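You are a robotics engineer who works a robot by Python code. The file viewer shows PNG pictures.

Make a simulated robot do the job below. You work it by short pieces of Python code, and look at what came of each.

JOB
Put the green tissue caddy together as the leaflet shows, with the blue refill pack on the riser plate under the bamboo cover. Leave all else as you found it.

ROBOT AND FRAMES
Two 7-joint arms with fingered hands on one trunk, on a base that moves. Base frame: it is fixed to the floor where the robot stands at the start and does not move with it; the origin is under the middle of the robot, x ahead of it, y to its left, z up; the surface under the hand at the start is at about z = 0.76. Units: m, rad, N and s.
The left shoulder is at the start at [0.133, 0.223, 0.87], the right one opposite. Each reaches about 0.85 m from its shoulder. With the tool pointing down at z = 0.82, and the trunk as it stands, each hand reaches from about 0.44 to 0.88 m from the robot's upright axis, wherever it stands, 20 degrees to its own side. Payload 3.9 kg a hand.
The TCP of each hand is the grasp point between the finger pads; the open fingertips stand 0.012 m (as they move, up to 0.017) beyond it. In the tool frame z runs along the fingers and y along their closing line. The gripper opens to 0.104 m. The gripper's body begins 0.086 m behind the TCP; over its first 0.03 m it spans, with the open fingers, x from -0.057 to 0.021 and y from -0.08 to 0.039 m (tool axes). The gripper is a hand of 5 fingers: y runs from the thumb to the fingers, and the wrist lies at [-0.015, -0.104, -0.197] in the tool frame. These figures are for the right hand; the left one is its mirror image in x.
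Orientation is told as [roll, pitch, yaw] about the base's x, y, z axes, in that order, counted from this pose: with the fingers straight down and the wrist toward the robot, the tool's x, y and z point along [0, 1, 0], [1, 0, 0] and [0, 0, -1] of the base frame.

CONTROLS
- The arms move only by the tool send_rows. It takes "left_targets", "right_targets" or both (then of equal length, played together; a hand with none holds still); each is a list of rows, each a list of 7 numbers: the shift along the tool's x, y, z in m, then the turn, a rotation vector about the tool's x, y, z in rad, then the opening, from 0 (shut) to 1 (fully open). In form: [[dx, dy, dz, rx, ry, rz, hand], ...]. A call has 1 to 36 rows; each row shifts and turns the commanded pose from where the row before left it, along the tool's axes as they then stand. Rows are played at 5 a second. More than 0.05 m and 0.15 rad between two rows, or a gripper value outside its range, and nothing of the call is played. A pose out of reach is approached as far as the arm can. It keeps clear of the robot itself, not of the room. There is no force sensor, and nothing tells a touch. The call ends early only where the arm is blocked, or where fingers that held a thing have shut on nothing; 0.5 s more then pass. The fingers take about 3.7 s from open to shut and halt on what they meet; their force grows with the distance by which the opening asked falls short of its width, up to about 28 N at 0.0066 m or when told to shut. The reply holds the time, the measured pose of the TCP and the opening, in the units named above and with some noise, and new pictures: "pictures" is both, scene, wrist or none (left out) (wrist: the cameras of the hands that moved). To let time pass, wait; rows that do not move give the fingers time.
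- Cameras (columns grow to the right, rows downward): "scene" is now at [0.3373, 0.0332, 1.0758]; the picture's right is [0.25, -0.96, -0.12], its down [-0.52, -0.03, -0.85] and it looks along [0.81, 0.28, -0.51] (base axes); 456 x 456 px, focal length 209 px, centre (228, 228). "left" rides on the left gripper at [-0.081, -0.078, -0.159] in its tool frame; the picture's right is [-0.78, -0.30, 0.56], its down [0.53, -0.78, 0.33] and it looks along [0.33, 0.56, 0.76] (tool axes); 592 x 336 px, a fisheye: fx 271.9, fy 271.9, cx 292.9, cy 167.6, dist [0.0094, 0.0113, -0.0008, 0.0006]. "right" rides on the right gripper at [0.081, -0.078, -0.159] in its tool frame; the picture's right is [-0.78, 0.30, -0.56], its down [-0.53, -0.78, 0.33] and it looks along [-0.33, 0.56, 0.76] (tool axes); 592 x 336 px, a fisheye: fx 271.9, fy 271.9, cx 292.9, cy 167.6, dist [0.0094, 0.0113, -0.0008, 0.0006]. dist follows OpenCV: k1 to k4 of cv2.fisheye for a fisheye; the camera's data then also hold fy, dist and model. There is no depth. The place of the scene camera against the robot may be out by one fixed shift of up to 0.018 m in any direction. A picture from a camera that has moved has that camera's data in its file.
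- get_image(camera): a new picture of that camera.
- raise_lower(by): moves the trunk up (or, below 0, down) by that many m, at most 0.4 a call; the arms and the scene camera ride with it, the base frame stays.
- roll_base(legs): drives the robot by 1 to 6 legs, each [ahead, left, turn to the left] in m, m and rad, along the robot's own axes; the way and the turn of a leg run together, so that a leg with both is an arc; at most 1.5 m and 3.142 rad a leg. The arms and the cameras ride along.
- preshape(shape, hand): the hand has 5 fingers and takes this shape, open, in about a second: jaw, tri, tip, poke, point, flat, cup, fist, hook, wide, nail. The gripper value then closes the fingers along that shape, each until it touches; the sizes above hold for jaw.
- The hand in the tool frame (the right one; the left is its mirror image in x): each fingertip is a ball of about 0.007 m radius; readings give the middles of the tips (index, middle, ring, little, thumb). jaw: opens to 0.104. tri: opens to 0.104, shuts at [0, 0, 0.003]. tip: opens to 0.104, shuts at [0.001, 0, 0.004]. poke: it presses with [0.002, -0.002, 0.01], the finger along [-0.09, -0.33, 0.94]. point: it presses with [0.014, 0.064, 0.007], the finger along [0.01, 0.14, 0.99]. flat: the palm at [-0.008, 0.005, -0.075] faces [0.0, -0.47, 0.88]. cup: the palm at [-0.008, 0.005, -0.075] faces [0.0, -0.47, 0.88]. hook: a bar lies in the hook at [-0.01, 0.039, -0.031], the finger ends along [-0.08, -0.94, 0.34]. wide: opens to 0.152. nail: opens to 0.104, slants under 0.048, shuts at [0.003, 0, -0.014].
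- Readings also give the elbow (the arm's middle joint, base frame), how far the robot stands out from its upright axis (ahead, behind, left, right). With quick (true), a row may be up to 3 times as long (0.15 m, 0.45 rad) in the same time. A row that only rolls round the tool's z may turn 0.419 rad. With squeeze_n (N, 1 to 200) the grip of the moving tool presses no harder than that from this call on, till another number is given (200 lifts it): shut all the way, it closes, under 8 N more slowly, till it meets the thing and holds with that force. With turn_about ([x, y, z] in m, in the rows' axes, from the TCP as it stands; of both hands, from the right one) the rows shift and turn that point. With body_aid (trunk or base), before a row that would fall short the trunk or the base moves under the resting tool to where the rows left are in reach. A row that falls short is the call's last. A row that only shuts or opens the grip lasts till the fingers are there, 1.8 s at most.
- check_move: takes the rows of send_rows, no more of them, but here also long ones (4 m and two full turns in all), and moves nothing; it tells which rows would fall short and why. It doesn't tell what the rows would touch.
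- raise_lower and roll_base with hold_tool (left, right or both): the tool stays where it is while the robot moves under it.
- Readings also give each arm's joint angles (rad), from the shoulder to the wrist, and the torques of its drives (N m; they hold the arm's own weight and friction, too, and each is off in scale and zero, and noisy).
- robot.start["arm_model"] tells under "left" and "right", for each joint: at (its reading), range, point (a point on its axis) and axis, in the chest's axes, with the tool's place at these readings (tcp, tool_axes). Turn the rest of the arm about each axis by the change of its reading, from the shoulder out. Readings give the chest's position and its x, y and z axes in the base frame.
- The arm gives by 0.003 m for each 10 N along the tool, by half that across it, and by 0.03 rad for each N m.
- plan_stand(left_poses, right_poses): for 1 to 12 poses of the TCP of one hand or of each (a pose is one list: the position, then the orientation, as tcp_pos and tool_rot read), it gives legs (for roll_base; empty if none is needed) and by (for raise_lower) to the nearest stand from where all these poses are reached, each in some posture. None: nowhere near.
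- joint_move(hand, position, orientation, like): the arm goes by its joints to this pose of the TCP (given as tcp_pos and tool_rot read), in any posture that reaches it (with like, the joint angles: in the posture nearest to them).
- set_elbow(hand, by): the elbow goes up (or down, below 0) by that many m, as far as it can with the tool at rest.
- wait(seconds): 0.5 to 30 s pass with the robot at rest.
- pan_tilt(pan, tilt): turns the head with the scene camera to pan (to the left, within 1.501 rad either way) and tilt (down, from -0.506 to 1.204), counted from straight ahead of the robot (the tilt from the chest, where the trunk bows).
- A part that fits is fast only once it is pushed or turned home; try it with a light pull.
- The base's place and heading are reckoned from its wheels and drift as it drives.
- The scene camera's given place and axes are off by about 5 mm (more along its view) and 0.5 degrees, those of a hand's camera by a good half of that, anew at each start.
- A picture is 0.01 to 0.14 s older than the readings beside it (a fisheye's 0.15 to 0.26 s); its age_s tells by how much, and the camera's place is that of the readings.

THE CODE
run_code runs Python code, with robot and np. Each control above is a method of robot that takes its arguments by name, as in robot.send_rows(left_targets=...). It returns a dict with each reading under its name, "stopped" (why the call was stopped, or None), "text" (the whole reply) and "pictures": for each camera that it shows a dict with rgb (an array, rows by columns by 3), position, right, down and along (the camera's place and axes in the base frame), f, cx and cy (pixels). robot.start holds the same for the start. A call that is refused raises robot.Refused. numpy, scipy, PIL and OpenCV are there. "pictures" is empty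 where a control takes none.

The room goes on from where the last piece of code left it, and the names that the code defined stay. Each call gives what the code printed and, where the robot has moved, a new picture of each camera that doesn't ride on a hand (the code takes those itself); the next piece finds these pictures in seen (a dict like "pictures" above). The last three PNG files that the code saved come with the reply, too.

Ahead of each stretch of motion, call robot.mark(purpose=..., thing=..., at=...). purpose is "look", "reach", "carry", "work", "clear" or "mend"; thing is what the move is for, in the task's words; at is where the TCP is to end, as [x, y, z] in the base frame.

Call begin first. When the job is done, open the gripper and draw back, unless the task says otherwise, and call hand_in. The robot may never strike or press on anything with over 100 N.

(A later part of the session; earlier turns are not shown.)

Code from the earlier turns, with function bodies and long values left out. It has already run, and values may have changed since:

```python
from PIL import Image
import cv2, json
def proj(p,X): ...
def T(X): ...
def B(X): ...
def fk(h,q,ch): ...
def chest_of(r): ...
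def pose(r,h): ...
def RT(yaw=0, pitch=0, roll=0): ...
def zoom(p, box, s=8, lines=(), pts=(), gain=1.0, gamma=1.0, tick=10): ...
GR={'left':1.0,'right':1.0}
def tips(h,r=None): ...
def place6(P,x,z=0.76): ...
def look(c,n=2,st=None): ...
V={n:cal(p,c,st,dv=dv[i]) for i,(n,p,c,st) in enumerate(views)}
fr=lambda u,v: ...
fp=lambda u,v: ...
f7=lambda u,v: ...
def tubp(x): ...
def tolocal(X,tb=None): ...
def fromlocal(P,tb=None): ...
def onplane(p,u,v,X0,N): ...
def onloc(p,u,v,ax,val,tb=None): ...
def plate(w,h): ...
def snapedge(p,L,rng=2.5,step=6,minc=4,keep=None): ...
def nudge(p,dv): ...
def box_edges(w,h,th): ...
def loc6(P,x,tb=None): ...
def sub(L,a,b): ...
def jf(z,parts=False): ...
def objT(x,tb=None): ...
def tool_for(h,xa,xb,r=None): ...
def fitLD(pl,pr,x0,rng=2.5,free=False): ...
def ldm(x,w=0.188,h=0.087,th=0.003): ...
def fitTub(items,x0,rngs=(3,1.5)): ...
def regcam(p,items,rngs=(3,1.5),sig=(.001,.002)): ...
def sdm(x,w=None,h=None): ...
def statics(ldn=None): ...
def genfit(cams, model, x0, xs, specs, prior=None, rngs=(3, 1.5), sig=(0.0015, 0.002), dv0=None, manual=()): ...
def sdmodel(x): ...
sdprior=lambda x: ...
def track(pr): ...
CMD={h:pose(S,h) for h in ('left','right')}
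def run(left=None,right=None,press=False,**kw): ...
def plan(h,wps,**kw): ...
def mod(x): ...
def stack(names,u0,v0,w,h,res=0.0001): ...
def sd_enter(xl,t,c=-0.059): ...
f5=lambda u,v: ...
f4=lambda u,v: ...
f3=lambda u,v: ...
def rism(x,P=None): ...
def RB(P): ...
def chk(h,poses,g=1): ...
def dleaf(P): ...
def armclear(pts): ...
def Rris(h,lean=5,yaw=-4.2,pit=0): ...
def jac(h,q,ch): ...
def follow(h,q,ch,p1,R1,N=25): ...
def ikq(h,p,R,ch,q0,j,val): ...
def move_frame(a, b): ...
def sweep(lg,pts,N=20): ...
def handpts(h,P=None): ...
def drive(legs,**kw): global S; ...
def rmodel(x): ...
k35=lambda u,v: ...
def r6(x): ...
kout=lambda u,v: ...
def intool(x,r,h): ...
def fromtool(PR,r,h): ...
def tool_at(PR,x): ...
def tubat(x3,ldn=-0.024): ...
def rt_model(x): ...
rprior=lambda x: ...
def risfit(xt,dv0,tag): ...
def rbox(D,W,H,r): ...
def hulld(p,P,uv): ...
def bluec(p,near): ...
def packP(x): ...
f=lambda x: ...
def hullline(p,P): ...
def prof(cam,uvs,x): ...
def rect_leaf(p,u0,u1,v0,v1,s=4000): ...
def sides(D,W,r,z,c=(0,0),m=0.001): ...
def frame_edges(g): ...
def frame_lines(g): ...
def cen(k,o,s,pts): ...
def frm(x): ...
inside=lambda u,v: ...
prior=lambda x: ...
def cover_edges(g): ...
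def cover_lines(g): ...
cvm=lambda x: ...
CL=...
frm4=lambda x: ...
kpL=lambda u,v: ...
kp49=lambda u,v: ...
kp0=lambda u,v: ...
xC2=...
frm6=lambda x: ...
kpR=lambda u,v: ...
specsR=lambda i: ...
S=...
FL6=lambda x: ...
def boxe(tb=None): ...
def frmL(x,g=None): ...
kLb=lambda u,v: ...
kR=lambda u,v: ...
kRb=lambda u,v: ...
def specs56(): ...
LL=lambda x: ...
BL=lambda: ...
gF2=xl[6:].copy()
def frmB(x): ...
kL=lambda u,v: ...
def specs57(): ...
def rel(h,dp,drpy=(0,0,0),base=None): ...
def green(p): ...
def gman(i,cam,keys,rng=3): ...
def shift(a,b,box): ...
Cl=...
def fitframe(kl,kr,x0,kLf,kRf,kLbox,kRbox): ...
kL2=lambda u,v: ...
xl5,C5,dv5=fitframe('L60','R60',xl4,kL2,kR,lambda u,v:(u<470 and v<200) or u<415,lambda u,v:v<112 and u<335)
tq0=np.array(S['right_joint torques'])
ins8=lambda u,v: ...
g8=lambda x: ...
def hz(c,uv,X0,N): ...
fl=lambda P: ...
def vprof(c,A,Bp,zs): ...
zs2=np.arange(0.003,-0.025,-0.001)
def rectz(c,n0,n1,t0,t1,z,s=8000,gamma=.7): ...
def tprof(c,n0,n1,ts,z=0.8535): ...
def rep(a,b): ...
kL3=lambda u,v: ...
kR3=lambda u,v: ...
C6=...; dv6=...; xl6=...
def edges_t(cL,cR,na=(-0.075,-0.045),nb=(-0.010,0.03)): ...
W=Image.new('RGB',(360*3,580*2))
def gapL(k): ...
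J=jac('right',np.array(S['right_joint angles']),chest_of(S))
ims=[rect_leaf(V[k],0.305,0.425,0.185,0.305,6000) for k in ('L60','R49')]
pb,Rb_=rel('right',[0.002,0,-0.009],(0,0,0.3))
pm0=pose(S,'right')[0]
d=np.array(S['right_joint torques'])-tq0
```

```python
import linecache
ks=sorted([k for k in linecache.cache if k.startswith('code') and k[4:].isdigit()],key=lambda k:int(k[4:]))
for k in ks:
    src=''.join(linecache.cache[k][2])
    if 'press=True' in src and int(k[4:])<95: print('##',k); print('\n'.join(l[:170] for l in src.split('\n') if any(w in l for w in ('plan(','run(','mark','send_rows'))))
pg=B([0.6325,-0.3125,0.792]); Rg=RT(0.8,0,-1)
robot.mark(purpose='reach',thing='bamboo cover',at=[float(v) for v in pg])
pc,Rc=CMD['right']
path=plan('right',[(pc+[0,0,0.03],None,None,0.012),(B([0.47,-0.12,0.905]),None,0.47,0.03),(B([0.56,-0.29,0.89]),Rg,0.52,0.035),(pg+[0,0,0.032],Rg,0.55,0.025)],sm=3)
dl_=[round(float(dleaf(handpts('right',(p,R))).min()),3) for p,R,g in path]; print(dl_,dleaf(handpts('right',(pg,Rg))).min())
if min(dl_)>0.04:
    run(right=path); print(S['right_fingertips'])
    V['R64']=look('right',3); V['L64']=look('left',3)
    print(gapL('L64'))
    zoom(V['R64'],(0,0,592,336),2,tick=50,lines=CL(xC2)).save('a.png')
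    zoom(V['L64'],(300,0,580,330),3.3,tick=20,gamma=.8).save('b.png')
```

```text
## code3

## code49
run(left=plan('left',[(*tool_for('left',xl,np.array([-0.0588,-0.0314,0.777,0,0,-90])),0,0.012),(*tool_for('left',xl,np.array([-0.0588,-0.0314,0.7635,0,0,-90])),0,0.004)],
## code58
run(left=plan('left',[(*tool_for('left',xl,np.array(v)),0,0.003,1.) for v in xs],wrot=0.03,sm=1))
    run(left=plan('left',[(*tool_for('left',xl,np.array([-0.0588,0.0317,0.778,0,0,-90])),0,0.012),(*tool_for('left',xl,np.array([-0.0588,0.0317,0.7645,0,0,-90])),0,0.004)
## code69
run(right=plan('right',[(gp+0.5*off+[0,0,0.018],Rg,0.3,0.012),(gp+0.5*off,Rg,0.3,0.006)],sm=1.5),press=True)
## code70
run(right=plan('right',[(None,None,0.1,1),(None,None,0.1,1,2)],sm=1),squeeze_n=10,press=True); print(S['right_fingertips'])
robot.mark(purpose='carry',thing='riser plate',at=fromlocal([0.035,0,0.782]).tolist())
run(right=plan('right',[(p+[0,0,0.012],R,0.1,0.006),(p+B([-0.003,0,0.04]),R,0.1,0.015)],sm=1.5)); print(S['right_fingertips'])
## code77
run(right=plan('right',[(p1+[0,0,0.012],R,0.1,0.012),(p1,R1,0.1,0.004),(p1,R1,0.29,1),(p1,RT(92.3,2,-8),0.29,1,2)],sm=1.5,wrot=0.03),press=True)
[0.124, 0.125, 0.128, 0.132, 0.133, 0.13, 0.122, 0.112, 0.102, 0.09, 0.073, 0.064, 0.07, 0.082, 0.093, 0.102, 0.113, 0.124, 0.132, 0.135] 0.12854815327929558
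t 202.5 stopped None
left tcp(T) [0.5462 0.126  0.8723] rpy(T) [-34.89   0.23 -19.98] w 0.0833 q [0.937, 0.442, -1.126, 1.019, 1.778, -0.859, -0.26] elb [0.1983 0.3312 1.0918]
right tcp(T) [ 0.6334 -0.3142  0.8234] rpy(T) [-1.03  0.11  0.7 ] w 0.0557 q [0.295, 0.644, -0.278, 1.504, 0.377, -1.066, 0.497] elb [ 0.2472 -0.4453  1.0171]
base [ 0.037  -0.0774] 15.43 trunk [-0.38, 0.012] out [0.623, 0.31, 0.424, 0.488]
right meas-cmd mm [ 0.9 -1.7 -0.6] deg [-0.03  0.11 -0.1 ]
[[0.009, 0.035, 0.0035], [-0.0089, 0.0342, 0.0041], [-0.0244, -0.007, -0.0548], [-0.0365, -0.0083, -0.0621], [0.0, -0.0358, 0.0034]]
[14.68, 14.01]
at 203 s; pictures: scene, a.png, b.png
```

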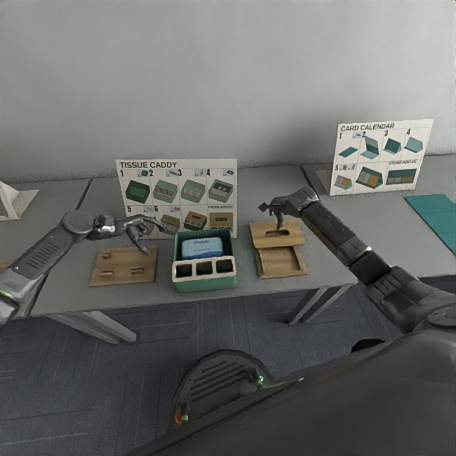

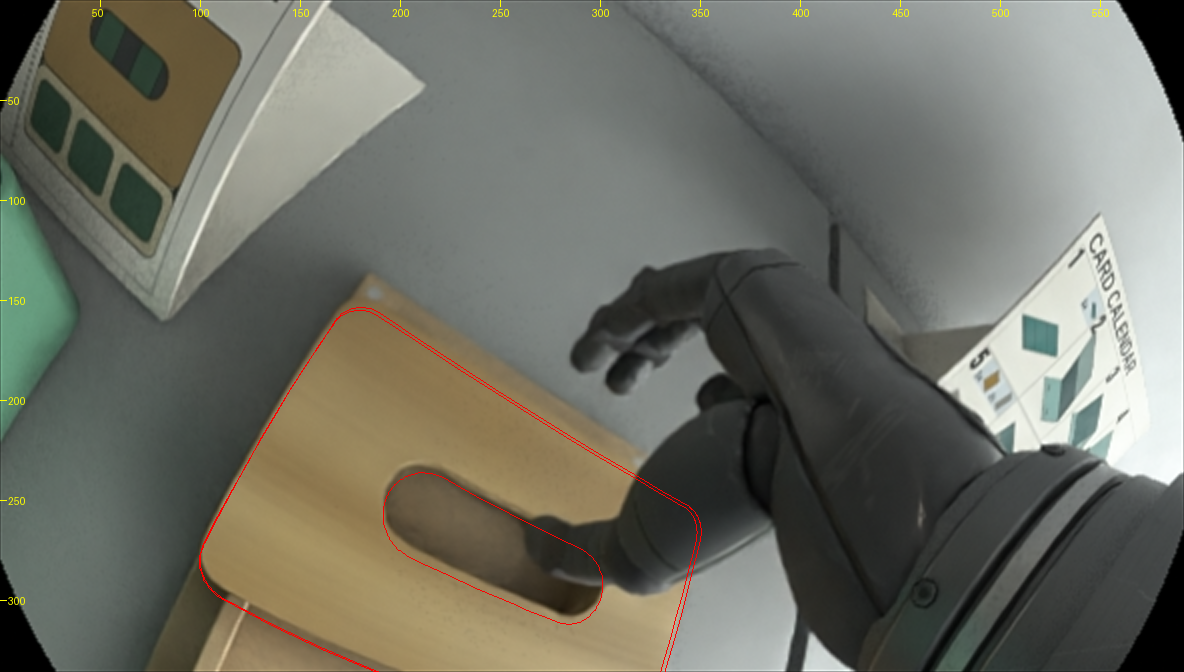

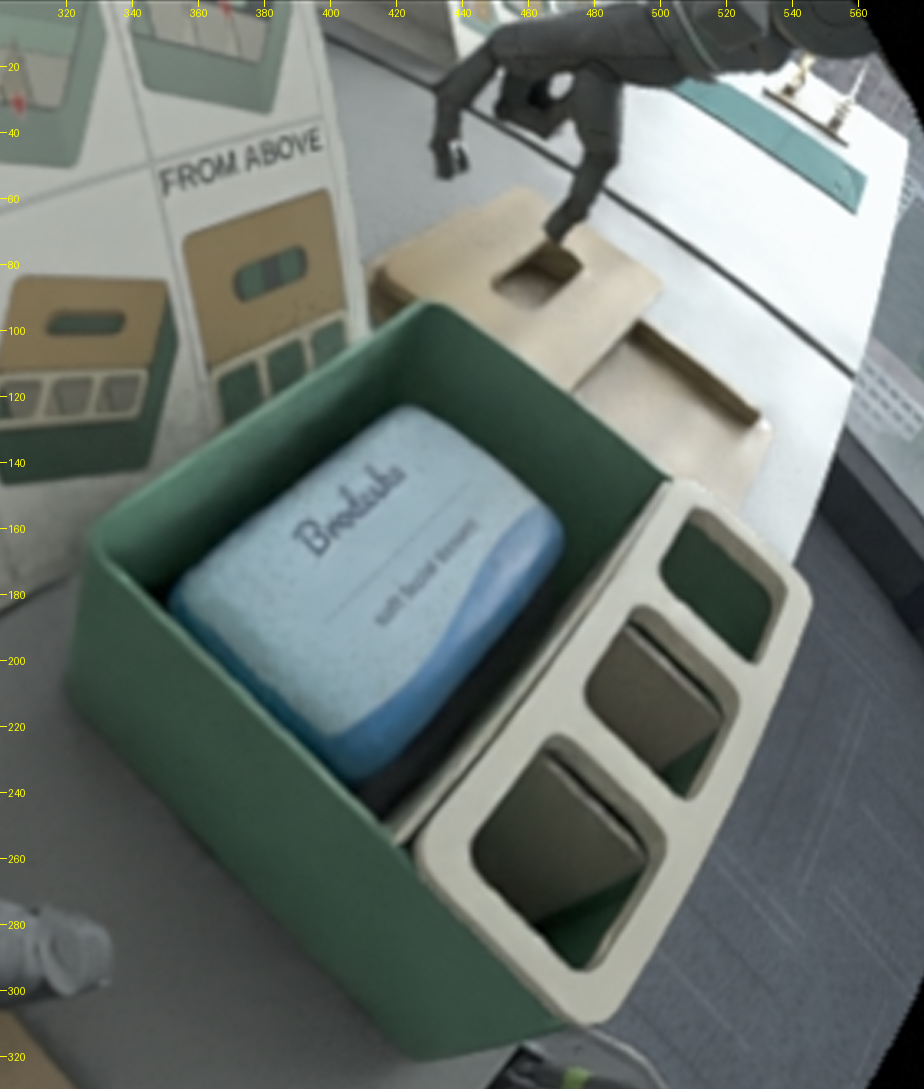

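```python
ch=chest_of(S); ql=np.array(S['left_joint angles'])
def camat(h,p,R):
    c=dict(V['L64' if h=='left' else 'R64']); p0,R0_=pose(S,h); dR=R@R0_.T
    c['position']=p+dR@(c['position']-p0)
    for k in ('right','down','along'): c[k]=dR@c[k]
    return c
corn=fromlocal(np.array([[-.095,.097,.856],[.095,.097,.856],[-.095,-.097,.856],[.095,-.097,.856]]))
for pos,ypr in [((0.50,0.16,0.93),(-40,-75,0)),((0.50,0.16,0.91),(-40,-65,0)),((0.49,0.16,0.895),(-40,-58,0)),((0.49,0.15,0.88),(-35,-62,-15)),((0.49,0.16,0.88),(-45,-50,0))]:
    p_=B(pos); R_=RT(*ypr); q=follow('left',ql,ch,p_,R_); pts=fk('left',q,ch)[2]; c=camat('left',p_,R_)
    print(pos,ypr,q.round(2),'elb',T(pts[3]).round(2),'wrist',T(pts[5]).round(2),T(pts[6]).round(2),'cam',T(c['position']).round(3),proj(c,corn).round(0).tolist())
gC=xC2[4:].copy(); gC[2]=0.0047; gC[6]=0.0085
cv6=lambda x:{k:place6(v,x[:6],0) for k,v in cover_edges(np.r_[x[6:8],gC[2],x[8:10],gC[5:]]).items()}
k64=lambda u,v:(u<258 or (v<225 and u<315) or (v>293 and u<300))
sp=[(0,k,None,k64,4) for k in ['tl','tf','sf','sl','sb','sr']]+[(0,'tb',None,k64,2)]+[(1,k,None,lambda u,v:not(462<u<476 and v<76),2) for k in ['sf','sb','sr']]+[(1,'tf',None,lambda u,v:v<112,2),(1,'tr',None,lambda u,v:u>482,2)]
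x0=np.r_[0.5945,-0.3145,0.790,0,0,0.8,gC[:2],gC[3:5]]
xc,C7,dv7=genfit([V['R64'],V['L64']],cv6,x0,[.01]*3+[1]*3+[.01]*4,sp,lambda x:np.r_[x[3:5]/0.3,(x[6:]-x0[6:])/0.0007,(x[2]-0.7903)/0.001],rngs=(4,2,1.5),sig=(.0007,.001))
zoom(C7[0],(80,120,370,336),4,tick=20,lines=[place6(v,xc[:6],0) for v in cover_lines(np.r_[xc[6:8],gC[2],xc[8:10],gC[5:]])[::2]],pts=list(tips('right')[[0,1,4]])).save('a.png')
```

```text
(0.5, 0.16, 0.93) (-40, -75, 0) [ 0.24  0.23 -0.14  1.16  2.41 -1.09 -2.04] elb [0.06 0.24 0.96] wrist [0.34 0.31 0.88] [0.38 0.28 0.9 ] cam [0.314 0.209 0.898] [[545.0, 210.0], [388.0, 267.0], [589.0, 132.0], [480.0, 200.0]]
(0.5, 0.16, 0.91) (-40, -65, 0) [ 0.22  0.32 -0.23  1.25  2.32 -0.93 -1.94] elb [0.05 0.26 0.96] wrist [0.34 0.31 0.9 ] [0.38 0.28 0.91] cam [0.312 0.211 0.908] [[524.0, 184.0], [372.0, 233.0], [566.0, 103.0], [458.0, 163.0]]
(0.49, 0.16, 0.895) (-40, -58, 0) [ 0.2   0.39 -0.3   1.33  2.26 -0.82 -1.84] elb [0.03 0.28 0.97] wrist [0.33 0.31 0.91] [0.37 0.28 0.92] cam [0.303 0.21  0.915] [[499.0, 168.0], [355.0, 210.0], [544.0, 85.0], [438.0, 140.0]]
(0.49, 0.15, 0.88) (-35, -62, -15) [ 0.31  0.34 -0.33  1.06  2.36 -1.07 -1.87] elb [0.07 0.27 0.97] wrist [0.35 0.33 0.88] [0.39 0.29 0.88] cam [0.312 0.228 0.895] [[481.0, 176.0], [330.0, 220.0], [526.0, 121.0], [418.0, 168.0]]
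(0.49, 0.16, 0.88) (-45, -50, 0) [ 0.3   0.48 -0.44  1.31  2.21 -0.81 -1.73] elb [0.05 0.31 0.99] wrist [0.35 0.32 0.93] [0.39 0.29 0.92] cam [0.311 0.223 0.924] [[479.0, 145.0], [331.0, 191.0], [512.0, 67.0], [407.0, 120.0]]
[(0, 'tl', 32, -0.01, 0.21), (0, 'tf', 22, -0.18, 0.25), (0, 'sf', 21, 0.15, 0.2), (0, 'sl', 16, 0.02, 0.37), (0, 'sb', 11, 0.55, 0.47), (0, 'sr', 6, -0.2, 0.1), (0, 'tb', 32, -0.15, 0.54), (1, 'sf', 4, 0.02, 0.16), (1, 'sb', 4, 0.23, 0.12), (1, 'sr', 2, 0.35, 0.01), (1, 'tf', 7, 0.05, 0.52), (1, 'tr', 5, 0.02, 0.14)]
x [ 0.594  -0.3148  0.7899 -0.0264 -1.4116  0.6347  0.1178  0.1959  0.0305  0.1002] dv [-0.0002  0.     -0.     -0.      0.0003 -0.0001  0.0002 -0.      0.0004 -0.0003 -0.0003  0.0002]
at 203 s; pictures: a.png
```

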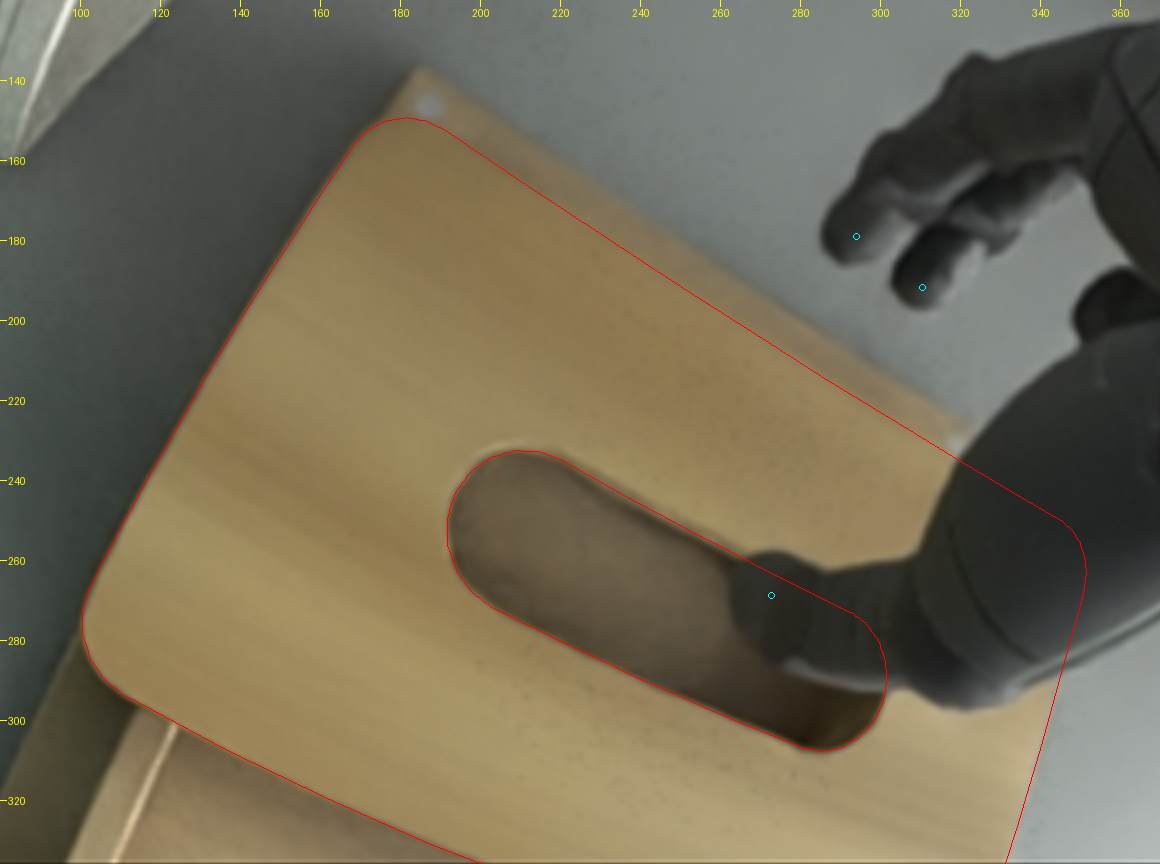

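```python
pL=B([0.49,0.155,0.882]); RL=RT(-35,-63,-15)
robot.mark(purpose='look',thing='white three-window frame on the box',at=[float(v) for v in pL])
path=plan('left',[(pL,RL,None,0.03)],sm=2)
print(len(path),min(handpts('left',(p,R))[:,2].min() for p,R,g in path))
run(left=path)
V['L65']=look('left',4)
zoom(V['L65'],(0,0,592,336),2,tick=50).save('a.png')
zoom(V['L65'],(400,100,560,220),7,tick=10,gamma=.7).save('b.png')
```

```text
13 0.8165878237207197
t 206.1 stopped None
left tcp(T) [0.4901 0.1554 0.882 ] rpy(T) [-14.61 -63.08 -35.28] w 0.0833 q [0.316, 0.335, -0.314, 1.045, 2.37, -1.096, -1.885] elb [0.072  0.2755 0.9745]
right tcp(T) [ 0.6318 -0.3109  0.8226] rpy(T) [-1.03  0.    0.7 ] w 0.0557 q [0.295, 0.641, -0.279, 1.504, 0.374, -1.066, 0.499] elb [ 0.2493 -0.446   1.0157]
base [ 0.037  -0.0774] 15.43 trunk [-0.38, 0.012] out [0.576, 0.31, 0.393, 0.487]
left meas-cmd mm [ 0.1  0.4 -0. ] deg [ 0.1  -0.17  0.07]
at 206 s; pictures: scene, a.png, b.png
```

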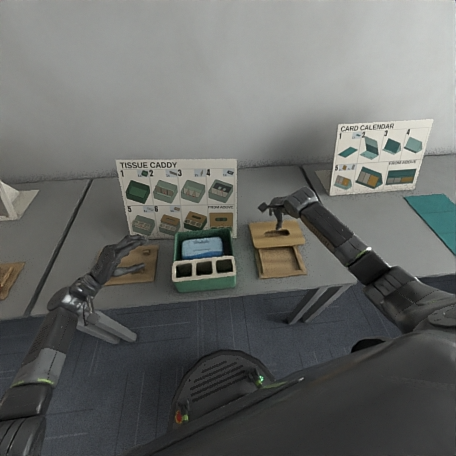

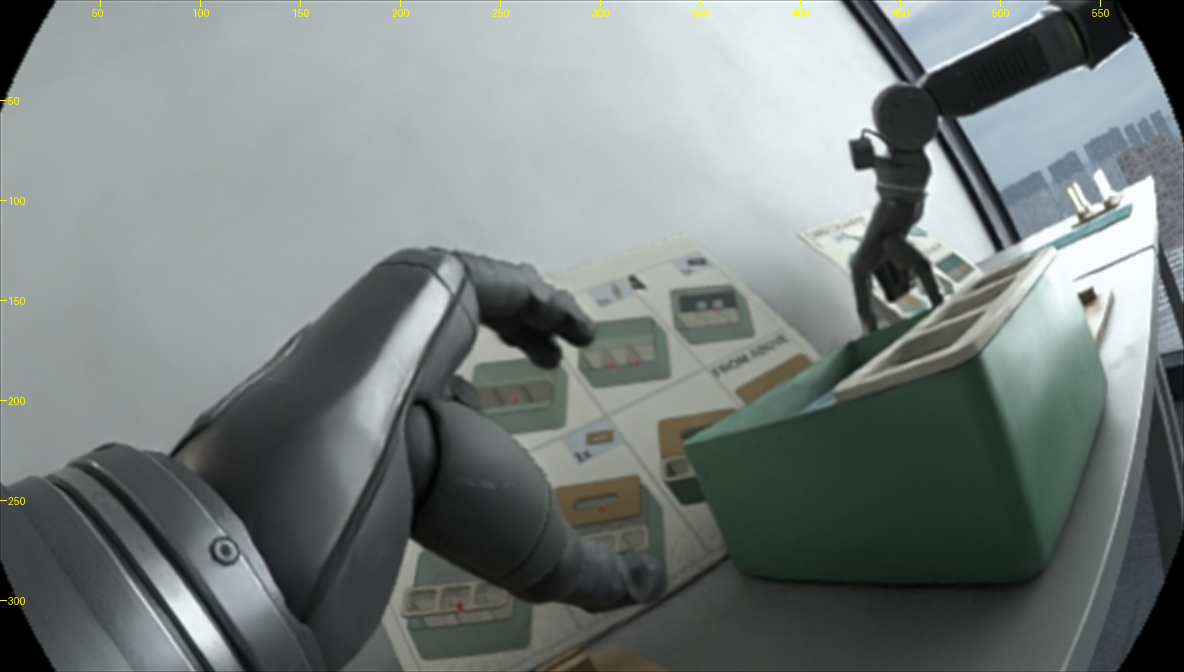

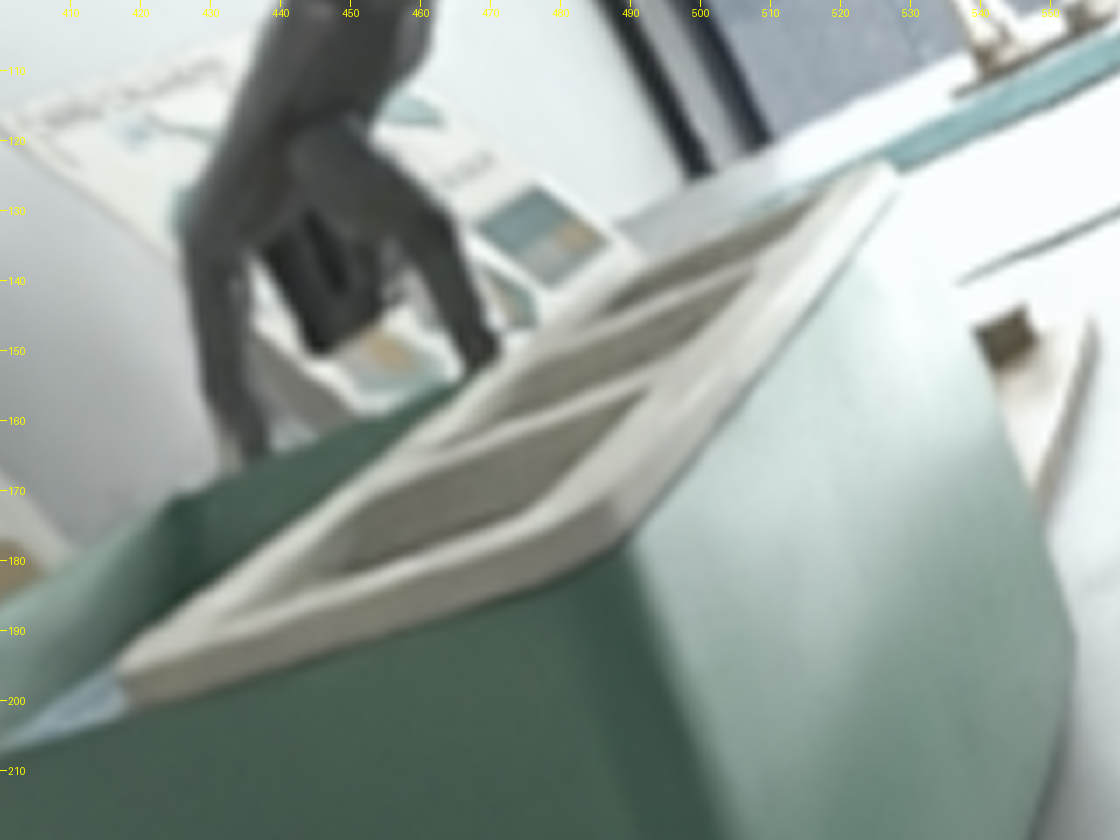

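```python
def rectside(c,which,z0=0.842,z1=0.872,s=6000,gamma=.7,off=0):
    A,Z=np.meshgrid(np.arange(0.105,-0.105,-1/s),np.arange(z1,z0,-1/s))
    P=np.c_[A.ravel(),np.full(A.size,0.0973+off),Z.ravel()] if which=='l' else np.c_[np.full(A.size,-0.0948-off),A.ravel(),Z.ravel()]
    uv=proj(c,fromlocal(P)).astype(np.float32)-.5
    a=cv2.remap(c['img'].astype(np.float32),uv[:,0].reshape(A.shape),uv[:,1].reshape(A.shape),cv2.INTER_CUBIC)
    return (255*np.clip(a/255,0,1)**gamma).astype(np.uint8)
Image.fromarray(np.vstack([rectside(V['L65'],'l'),rectside(V['L65'],'f',gamma=2.0)])).save('a.png')
pg=B([0.632,-0.3145,0.7915]); Rg=RT(0.65,0,-1)
run(right=plan('right',[(pg+[0,0,0.015],Rg,0.52,0.01),(pg,Rg,0.5,0.008)],sm=2))
print(T(tips('right')))
V['R66']=look('right',2)
gC=np.r_[0.118,0.1957,0.0048,0.032,0.100,0,0.0085,0.004]
cv6=lambda x:{k:place6(v,x[:6],0) for k,v in cover_edges(gC).items()}
k66=lambda u,v:(u<258 or (v<205 and u<283) or (v>303 and u<340))
sp=[(0,k,None,k66,4) for k in ['tl','tf','sf','sl','sr']]+[(0,'tb',None,k66,3)]
xc6,C7,_=genfit([V['R66']],cv6,np.r_[0.5945,-0.3148,0.790,0,0,0.65],[.01]*3+[1]*3,sp,lambda x:x[3:5]/0.2,rngs=(4,2,1.5),sig=(1e-5,1e-5))
PR=intool(xc6,S,'right'); print('cover top centre in tool',PR[0])
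zoom(C7[0],(80,100,400,336),3.6,tick=20,lines=[place6(v,xc6,0) for v in cover_lines(gC)[::2]],pts=list(tips('right')[[0,1,4]])).save('b.png')
```

```text
t 207.8 stopped None
left tcp(T) [0.49   0.1553 0.8821] rpy(T) [-14.73 -63.03 -35.22] w 0.0833 q [0.316, 0.335, -0.314, 1.047, 2.37, -1.094, -1.883] elb [0.072  0.2755 0.9745]
right tcp(T) [ 0.6329 -0.3143  0.7916] rpy(T) [-1.09  0.11  0.76] w 0.0514 q [0.283, 0.609, -0.291, 1.419, 0.347, -0.977, 0.489] elb [ 0.2433 -0.4369  1.0082]
base [ 0.037  -0.0774] 15.43 trunk [-0.38, 0.012] out [0.574, 0.31, 0.393, 0.479]
right meas-cmd mm [0.9 0.2 0.1] deg [-0.09  0.11  0.11]
[[ 0.6663 -0.3055  0.7869]
 [ 0.6675 -0.3234  0.7874]
 [ 0.6263 -0.3378  0.8469]
 [ 0.6252 -0.3497  0.8544]
 [ 0.5995 -0.3155  0.7888]]
[(0, 'tl', 37, 0.08, 0.16), (0, 'tf', 20, -0.02, 0.13), (0, 'sf', 14, 0.18, 0.19), (0, 'sl', 20, 0.36, 0.34), (0, 'sr', 5, -0.38, 0.26), (0, 'tb', 21, -0.13, 0.46)]
x [ 0.5947 -0.3155  0.7899 -0.0885 -0.0448  0.9446] dv [-0. -0.  0.  0.  0.  0.]
cover top centre in tool [-0.0006 -0.0382  0.0018]
at 208 s; pictures: scene, a.png, b.png
```

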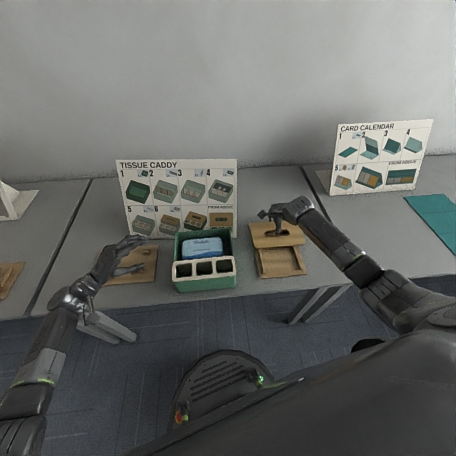

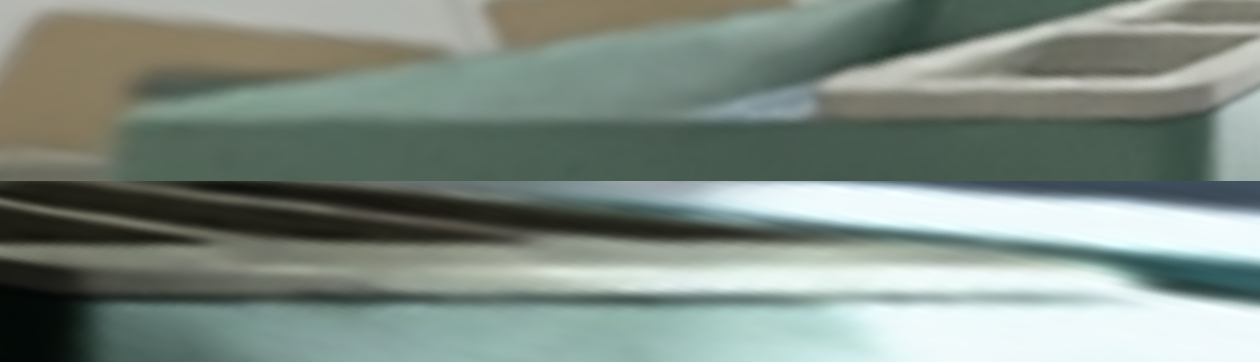

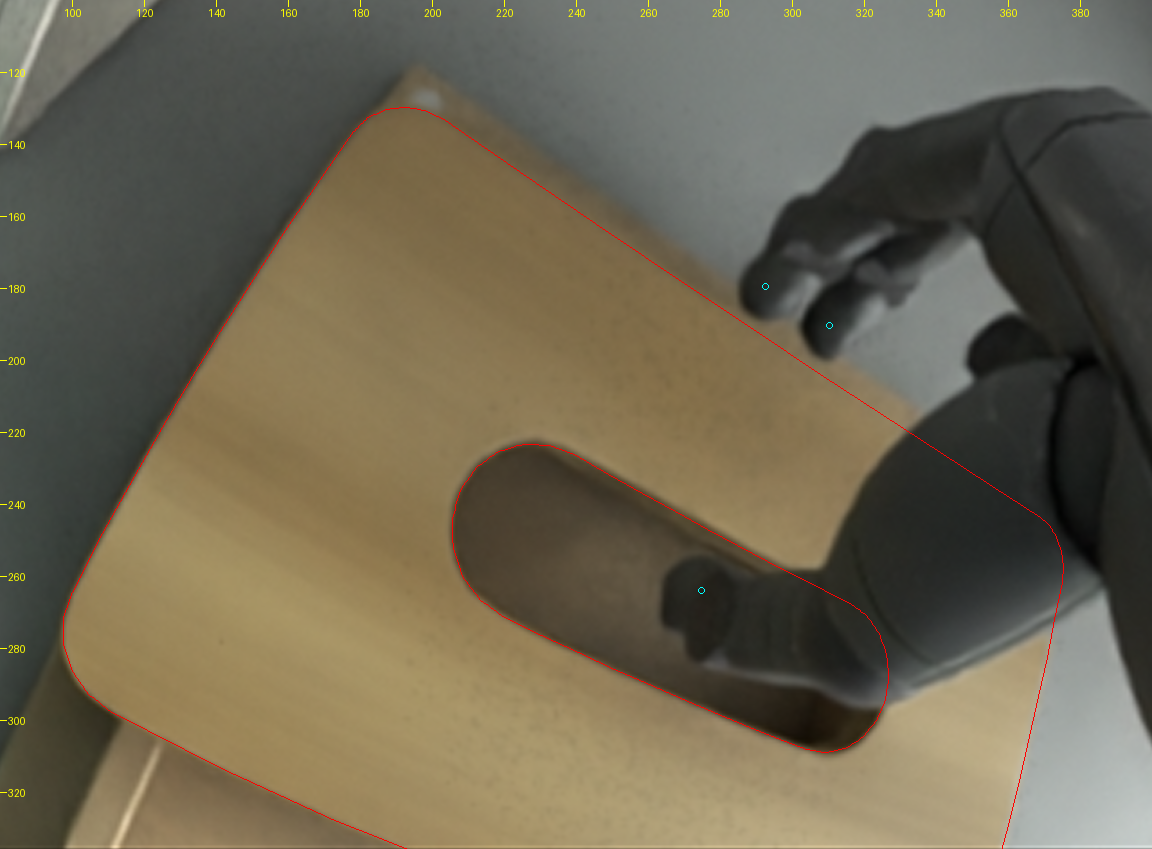

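```python
r=robot.send_rows(right_targets=[[0,0,0.0006,0,0,0,0.44],[0,0,0,0,0,0,0.25],[0,0,0,0,0,0,0.25]],squeeze_n=16); S={**S,**r}; GR['right']=0.25
CMD['right']=(CMD['right'][0]+CMD['right'][1][:,2]*0.0006,CMD['right'][1])
print(S['right_gripper_width'],S['right_fingertips'],r['stopped']); Sg=dict(S)
if 0.036<S['right_gripper_width']<0.046:
    pl=fromlocal([0.0735,0,0.861])
    robot.mark(purpose='carry',thing='bamboo cover',at=[float(v) for v in pl])
    p0,R0c=CMD['right']
    run(right=plan('right',[(p0+[0,0,0.018],None,None,0.008),(B([0.605,-0.315,0.865]),None,None,0.02)],sm=2.5)); print(S['right_fingertips'])
    V['R67']=look('right',2); V['L67']=look('left',2)
    xp=fromtool(PR,S,'right')
    zoom(V['R67'],(0,0,592,336),2,tick=50,lines=[place6(v,xp,0) for v in cover_lines(gC)[::2]]).save('a.png')
    zoom(V['L67'],(370,80,550,220),6,tick=20,lines=[place6(v,xp,0) for v in cover_lines(gC)[:1]]).save('b.png')
```

```text
0.0365 [[0.0093, 0.026, 0.0038], [-0.0078, 0.026, 0.004], [-0.0248, -0.0069, -0.0622], [-0.0354, -0.0072, -0.0671], [0.0005, -0.0264, 0.0031]] None
t 211.7 stopped None
left tcp(T) [0.4901 0.1552 0.8822] rpy(T) [-14.67 -63.08 -35.22] w 0.0833 q [0.316, 0.335, -0.314, 1.047, 2.37, -1.094, -1.883] elb [0.0698 0.2728 0.9764]
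right tcp(T) [ 0.6042 -0.315   0.8647] rpy(T) [-0.97 -0.17  0.76] w 0.0364 q [0.22, 0.707, -0.22, 1.712, 0.401, -1.194, 0.546] elb [ 0.2323 -0.4665  1.0248]
base [ 0.037  -0.0774] 15.43 trunk [-0.38, 0.012] out [0.543, 0.31, 0.392, 0.508]
right meas-cmd mm [-0.8  0.  -0.3] deg [ 0.06 -0.21  0.07]
[[0.0093, 0.026, 0.0038], [-0.0078, 0.026, 0.004], [-0.0251, -0.0043, -0.0653], [-0.0373, -0.0062, -0.0698], [-0.0002, -0.0278, 0.0025]]
at 212 s; pictures: scene, a.png, b.png
```

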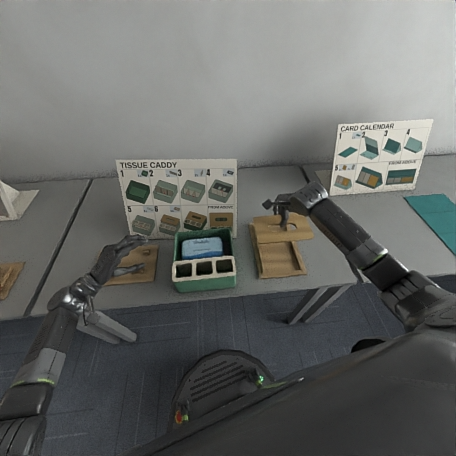

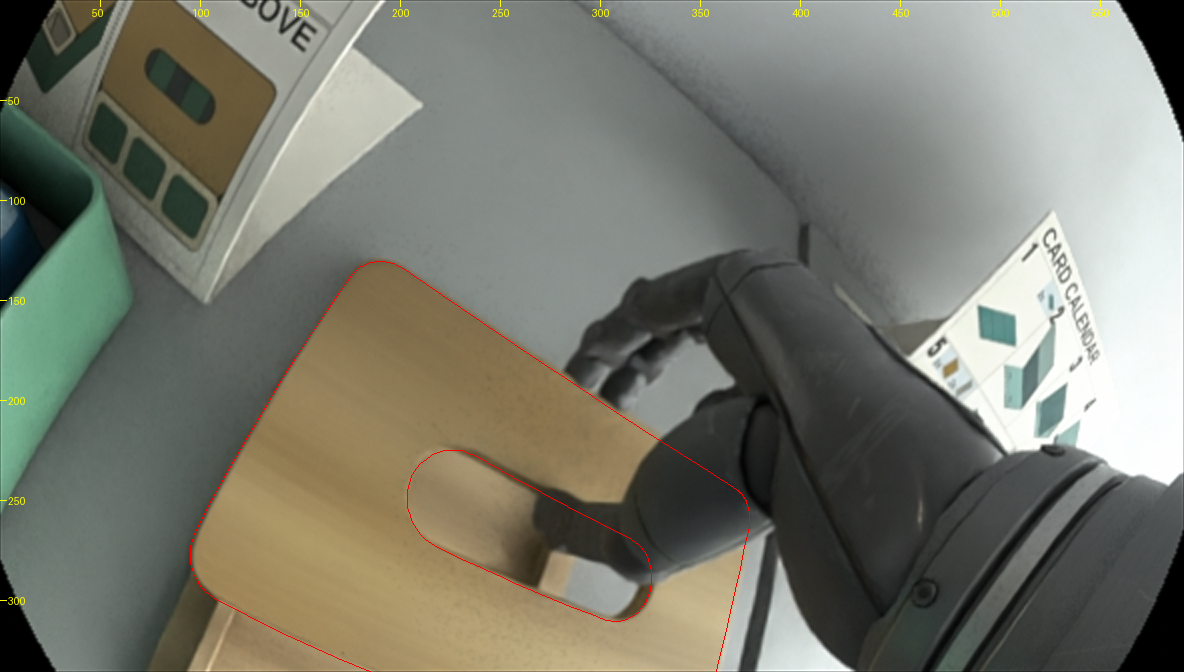

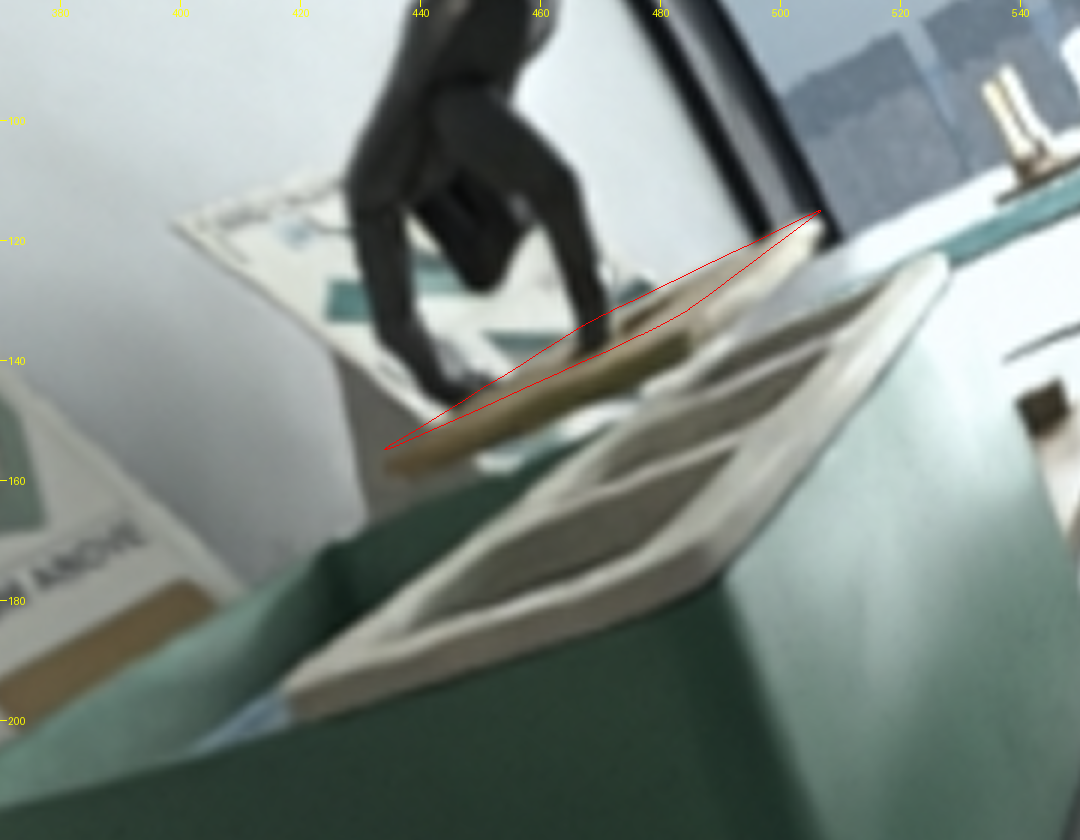

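```python
Rh=RT(1.4,0,-1); ph=fromlocal([0.0745,0,0.879])
path=plan('right',[(B([0.575,-0.25,0.895]),None,None,0.03),(fromlocal([0.0745,-0.02,0.895]),Rh,None,0.035),(ph,Rh,None,0.012)],sm=3)
print([round(float(dleaf(handpts('right',(p,R))).min()),3) for p,R,g in path])
run(right=path); print(S['right_fingertips'])
V['R68']=look('right',3); V['L68']=look('left',3)
xp=fromtool(PR,S,'right')
xFs=np.array([-0.0597,0.001,0.8592,-0.2,0,0.2])
zoom(V['R68'],(40,80,420,336),3,tick=20,lines=[place6(v,xp,0) for v in cover_lines(gC)[::2]]+[(boxe()['top'],'yellow'),(LL(xFs)[0],'cyan')]).save('a.png')
zoom(V['L68'],(325,90,545,240),5.2,tick=20,gamma=.75).save('b.png')
```

```text
[0.119, 0.114, 0.102, 0.081, 0.055, 0.029, 0.017, 0.021, 0.019, 0.02, 0.022, 0.022, 0.021, 0.019, 0.019]
t 215.5 stopped None
left tcp(T) [0.489 0.157 0.882] rpy(T) [-14.73 -63.03 -34.99] w 0.0833 q [0.314, 0.337, -0.312, 1.052, 2.37, -1.093, -1.881] elb [0.0733 0.2744 0.9739]
right tcp(T) [ 0.5678 -0.0308  0.8781] rpy(T) [-1.15 -0.11  1.34] w 0.0362 q [0.555, 0.197, -0.705, 1.597, -0.023, -1.517, 0.904] elb [ 0.2956 -0.2869  0.9989]
base [ 0.037  -0.0774] 15.43 trunk [-0.38, 0.012] out [0.582, 0.31, 0.394, 0.347]
right meas-cmd mm [ 0.   0.4 -0.9] deg [-0.14 -0.12 -0.07]
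[[0.0093, 0.026, 0.0038], [-0.0078, 0.026, 0.004], [-0.0247, -0.0041, -0.066], [-0.0367, -0.006, -0.0702], [0.0011, -0.0271, 0.0035]]
at 216 s; pictures: scene, a.png, b.png
```

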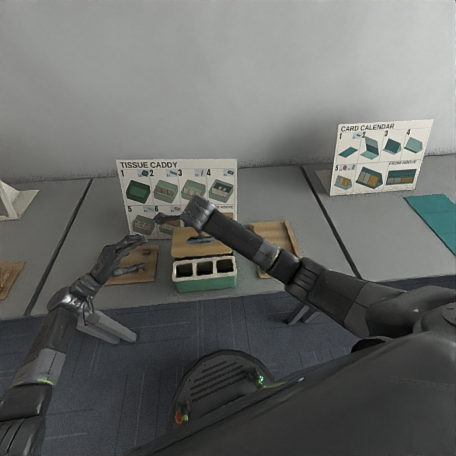

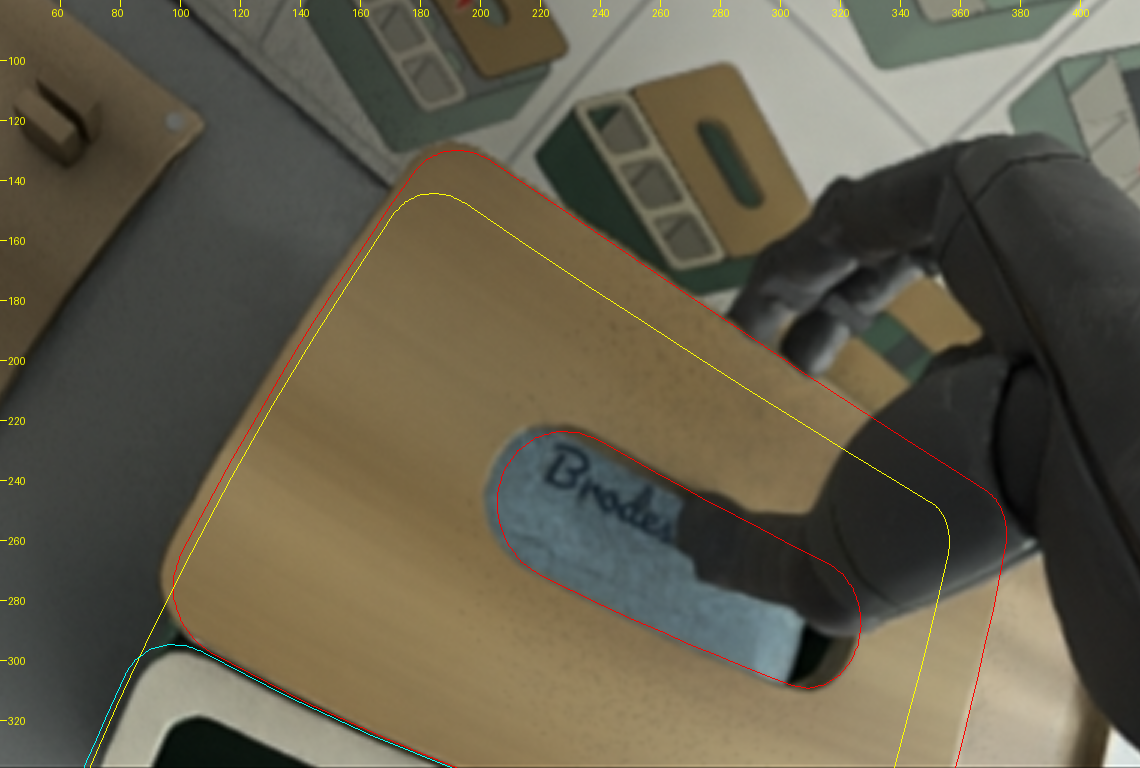

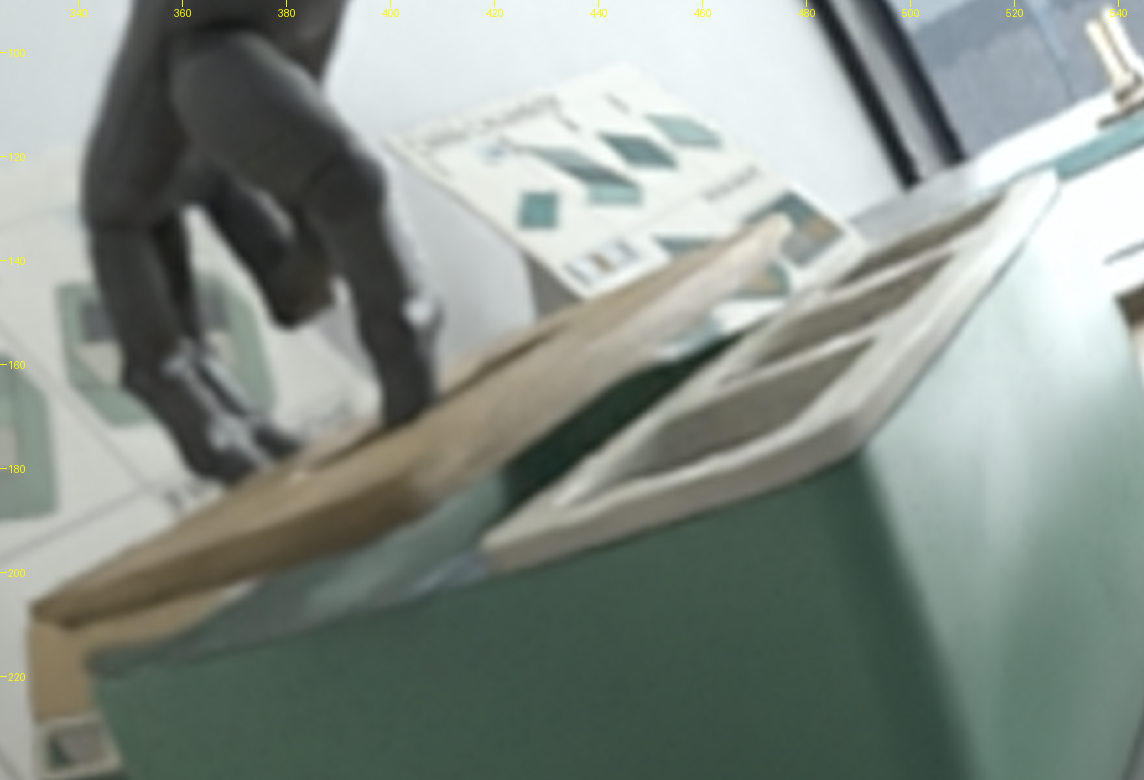

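```python
gF2[2]=0.005; gC[2]=0.005; gC[6]=0.0088
def covL(x):
    M=boxe(); M.update({'F'+k:loc6(v,xFs) for k,v in frame_edges(gF2).items()})
    g=gC.copy()
    if len(x)>6: g[6]=x[6]
    M.update({k:loc6(v,x[:6]) for k,v in cover_edges(g).items()}); return M
CLL=lambda x:[loc6(v,x[:6]) for v in cover_lines(gC)]
kc=lambda u,v:(u<258 or (v<205 and u<280) or (v>303 and u<372) or (u>360 and v>275))
sp=[(1,k,None,kc,4) for k in ['tl','tf','sf','sl','sr','tb','tr']]+[(1,k,None,None,4) for k in ['Ftl']]+[(1,'Ftb',None,None,2)]
sp+=[(0,'Ol',None,lambda u,v:350<u<412,3),(0,'Ftl',None,None,2),(0,'Fbl',None,None,2),(0,'Ftb',None,lambda u,v:u<462,3),(0,'Fw0l',None,None,1.5),(0,'Fw1l',None,None,1.5)]
sp+=[(0,'pl',None,None,3),(0,'pf',None,lambda u,v:423<u<446,3),(0,'tb',None,lambda u,v:u<356,3),(0,'tl',None,lambda u,v:u>365,2)]
# start values for the cameras from the fixed things
sL=[s for s in sp if s[0]==0 and s[1][0] in 'OF']
_,CLa,dLa=genfit([V['L68']],lambda x:covL(np.r_[0.035,0,0.877,0,0,0]),np.zeros(1),[1],[(0,'Ol',None,lambda u,v:350<u<412,4),(0,'Fbl',None,None,4),(0,'Ftb',None,lambda u,v:u<462,4)],lambda x:x,rngs=(4,2),sig=(.003,.003),dv0=np.r_[0,0,0.002,0,0,0])
x0=np.r_[tolocal(B(xp[:3]))+[0.002,0.003,0],0,0,0,0.0088]
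xl,C8,dv8=genfit([V['L68'],V['R68']],covL,x0,[.01]*3+[1]*3+[.01],sp,lambda x:[(x[6]-0.0088)/0.001],rngs=(4,2,1.5),sig=(.003,.003),dv0=np.r_[dLa,B([0.002,0.001,0]),0,0,0])
FLL=[(v,'cyan') for v in LL(xFs)]
zoom(C8[1],(60,110,400,336),3.4,tick=20,lines=CLL(xl)[::2]+[(boxe()['top'],'yellow')]+FLL[:1]+FLL[2:]).save('a.png')
zoom(C8[0],(325,110,545,240),5.2,tick=20,gamma=.75,lines=CLL(xl)[:1]+[covL(xl)['pl'],covL(xl)['pf']]+[(boxe()['top'],'yellow')]+FLL[:1]+FLL[2:]).save('b.png')
Image.fromarray(rectside(C8[0],'l',0.842,0.89)).save('c.png')
```

```text
[(0, 'Ol', 14, 0.17, 0.79), (0, 'Fbl', 12, -0.11, 0.13), (0, 'Ftb', 13, 0.04, 0.19)]
x [0.] dv [ 0.0008  0.0031  0.0009 -0.0007  0.0026  0.0009]
[(1, 'tl', 35, 0.15, 0.46), (1, 'tf', 19, 0.28, 0.13), (1, 'sf', 15, -0.41, 0.51), (1, 'sl', 9, 0.54, 0.68), (1, 'sr', 5, -0.1, 0.33), (1, 'tb', 22, -0.04, 0.29), (1, 'tr', 14, -0.26, 0.53), (1, 'Ftl', 6, -0.05, 0.08), (1, 'Ftb', 18, -0.02, 0.15), (0, 'Ol', 15, 0.27, 0.74), (0, 'Ftl', 11, -0.49, 0.29), (0, 'Fbl', 12, 0.27, 0.13), (0, 'Ftb', 13, 0.24, 0.16), (0, 'Fw0l', 8, 0.17, 0.52), (0, 'Fw1l', 6, 0.19, 0.54), (0, 'pl', 12, -0.32, 0.32), (0, 'pf', 7, -0.46, 0.14), (0, 'tb', 6, -0.39, 0.16), (0, 'tl', 6, -0.26, 0.17)]
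x [ 0.0359  0.0052  0.8758 -0.4167 -0.4419 -0.0546  0.0091] dv [ 0.0002  0.0026  0.0018  0.0001  0.0061  0.0004 -0.001   0.0065 -0.0037 -0.0203 -0.0012  0.0011]
at 216 s; pictures: a.png, b.png, c.png
```

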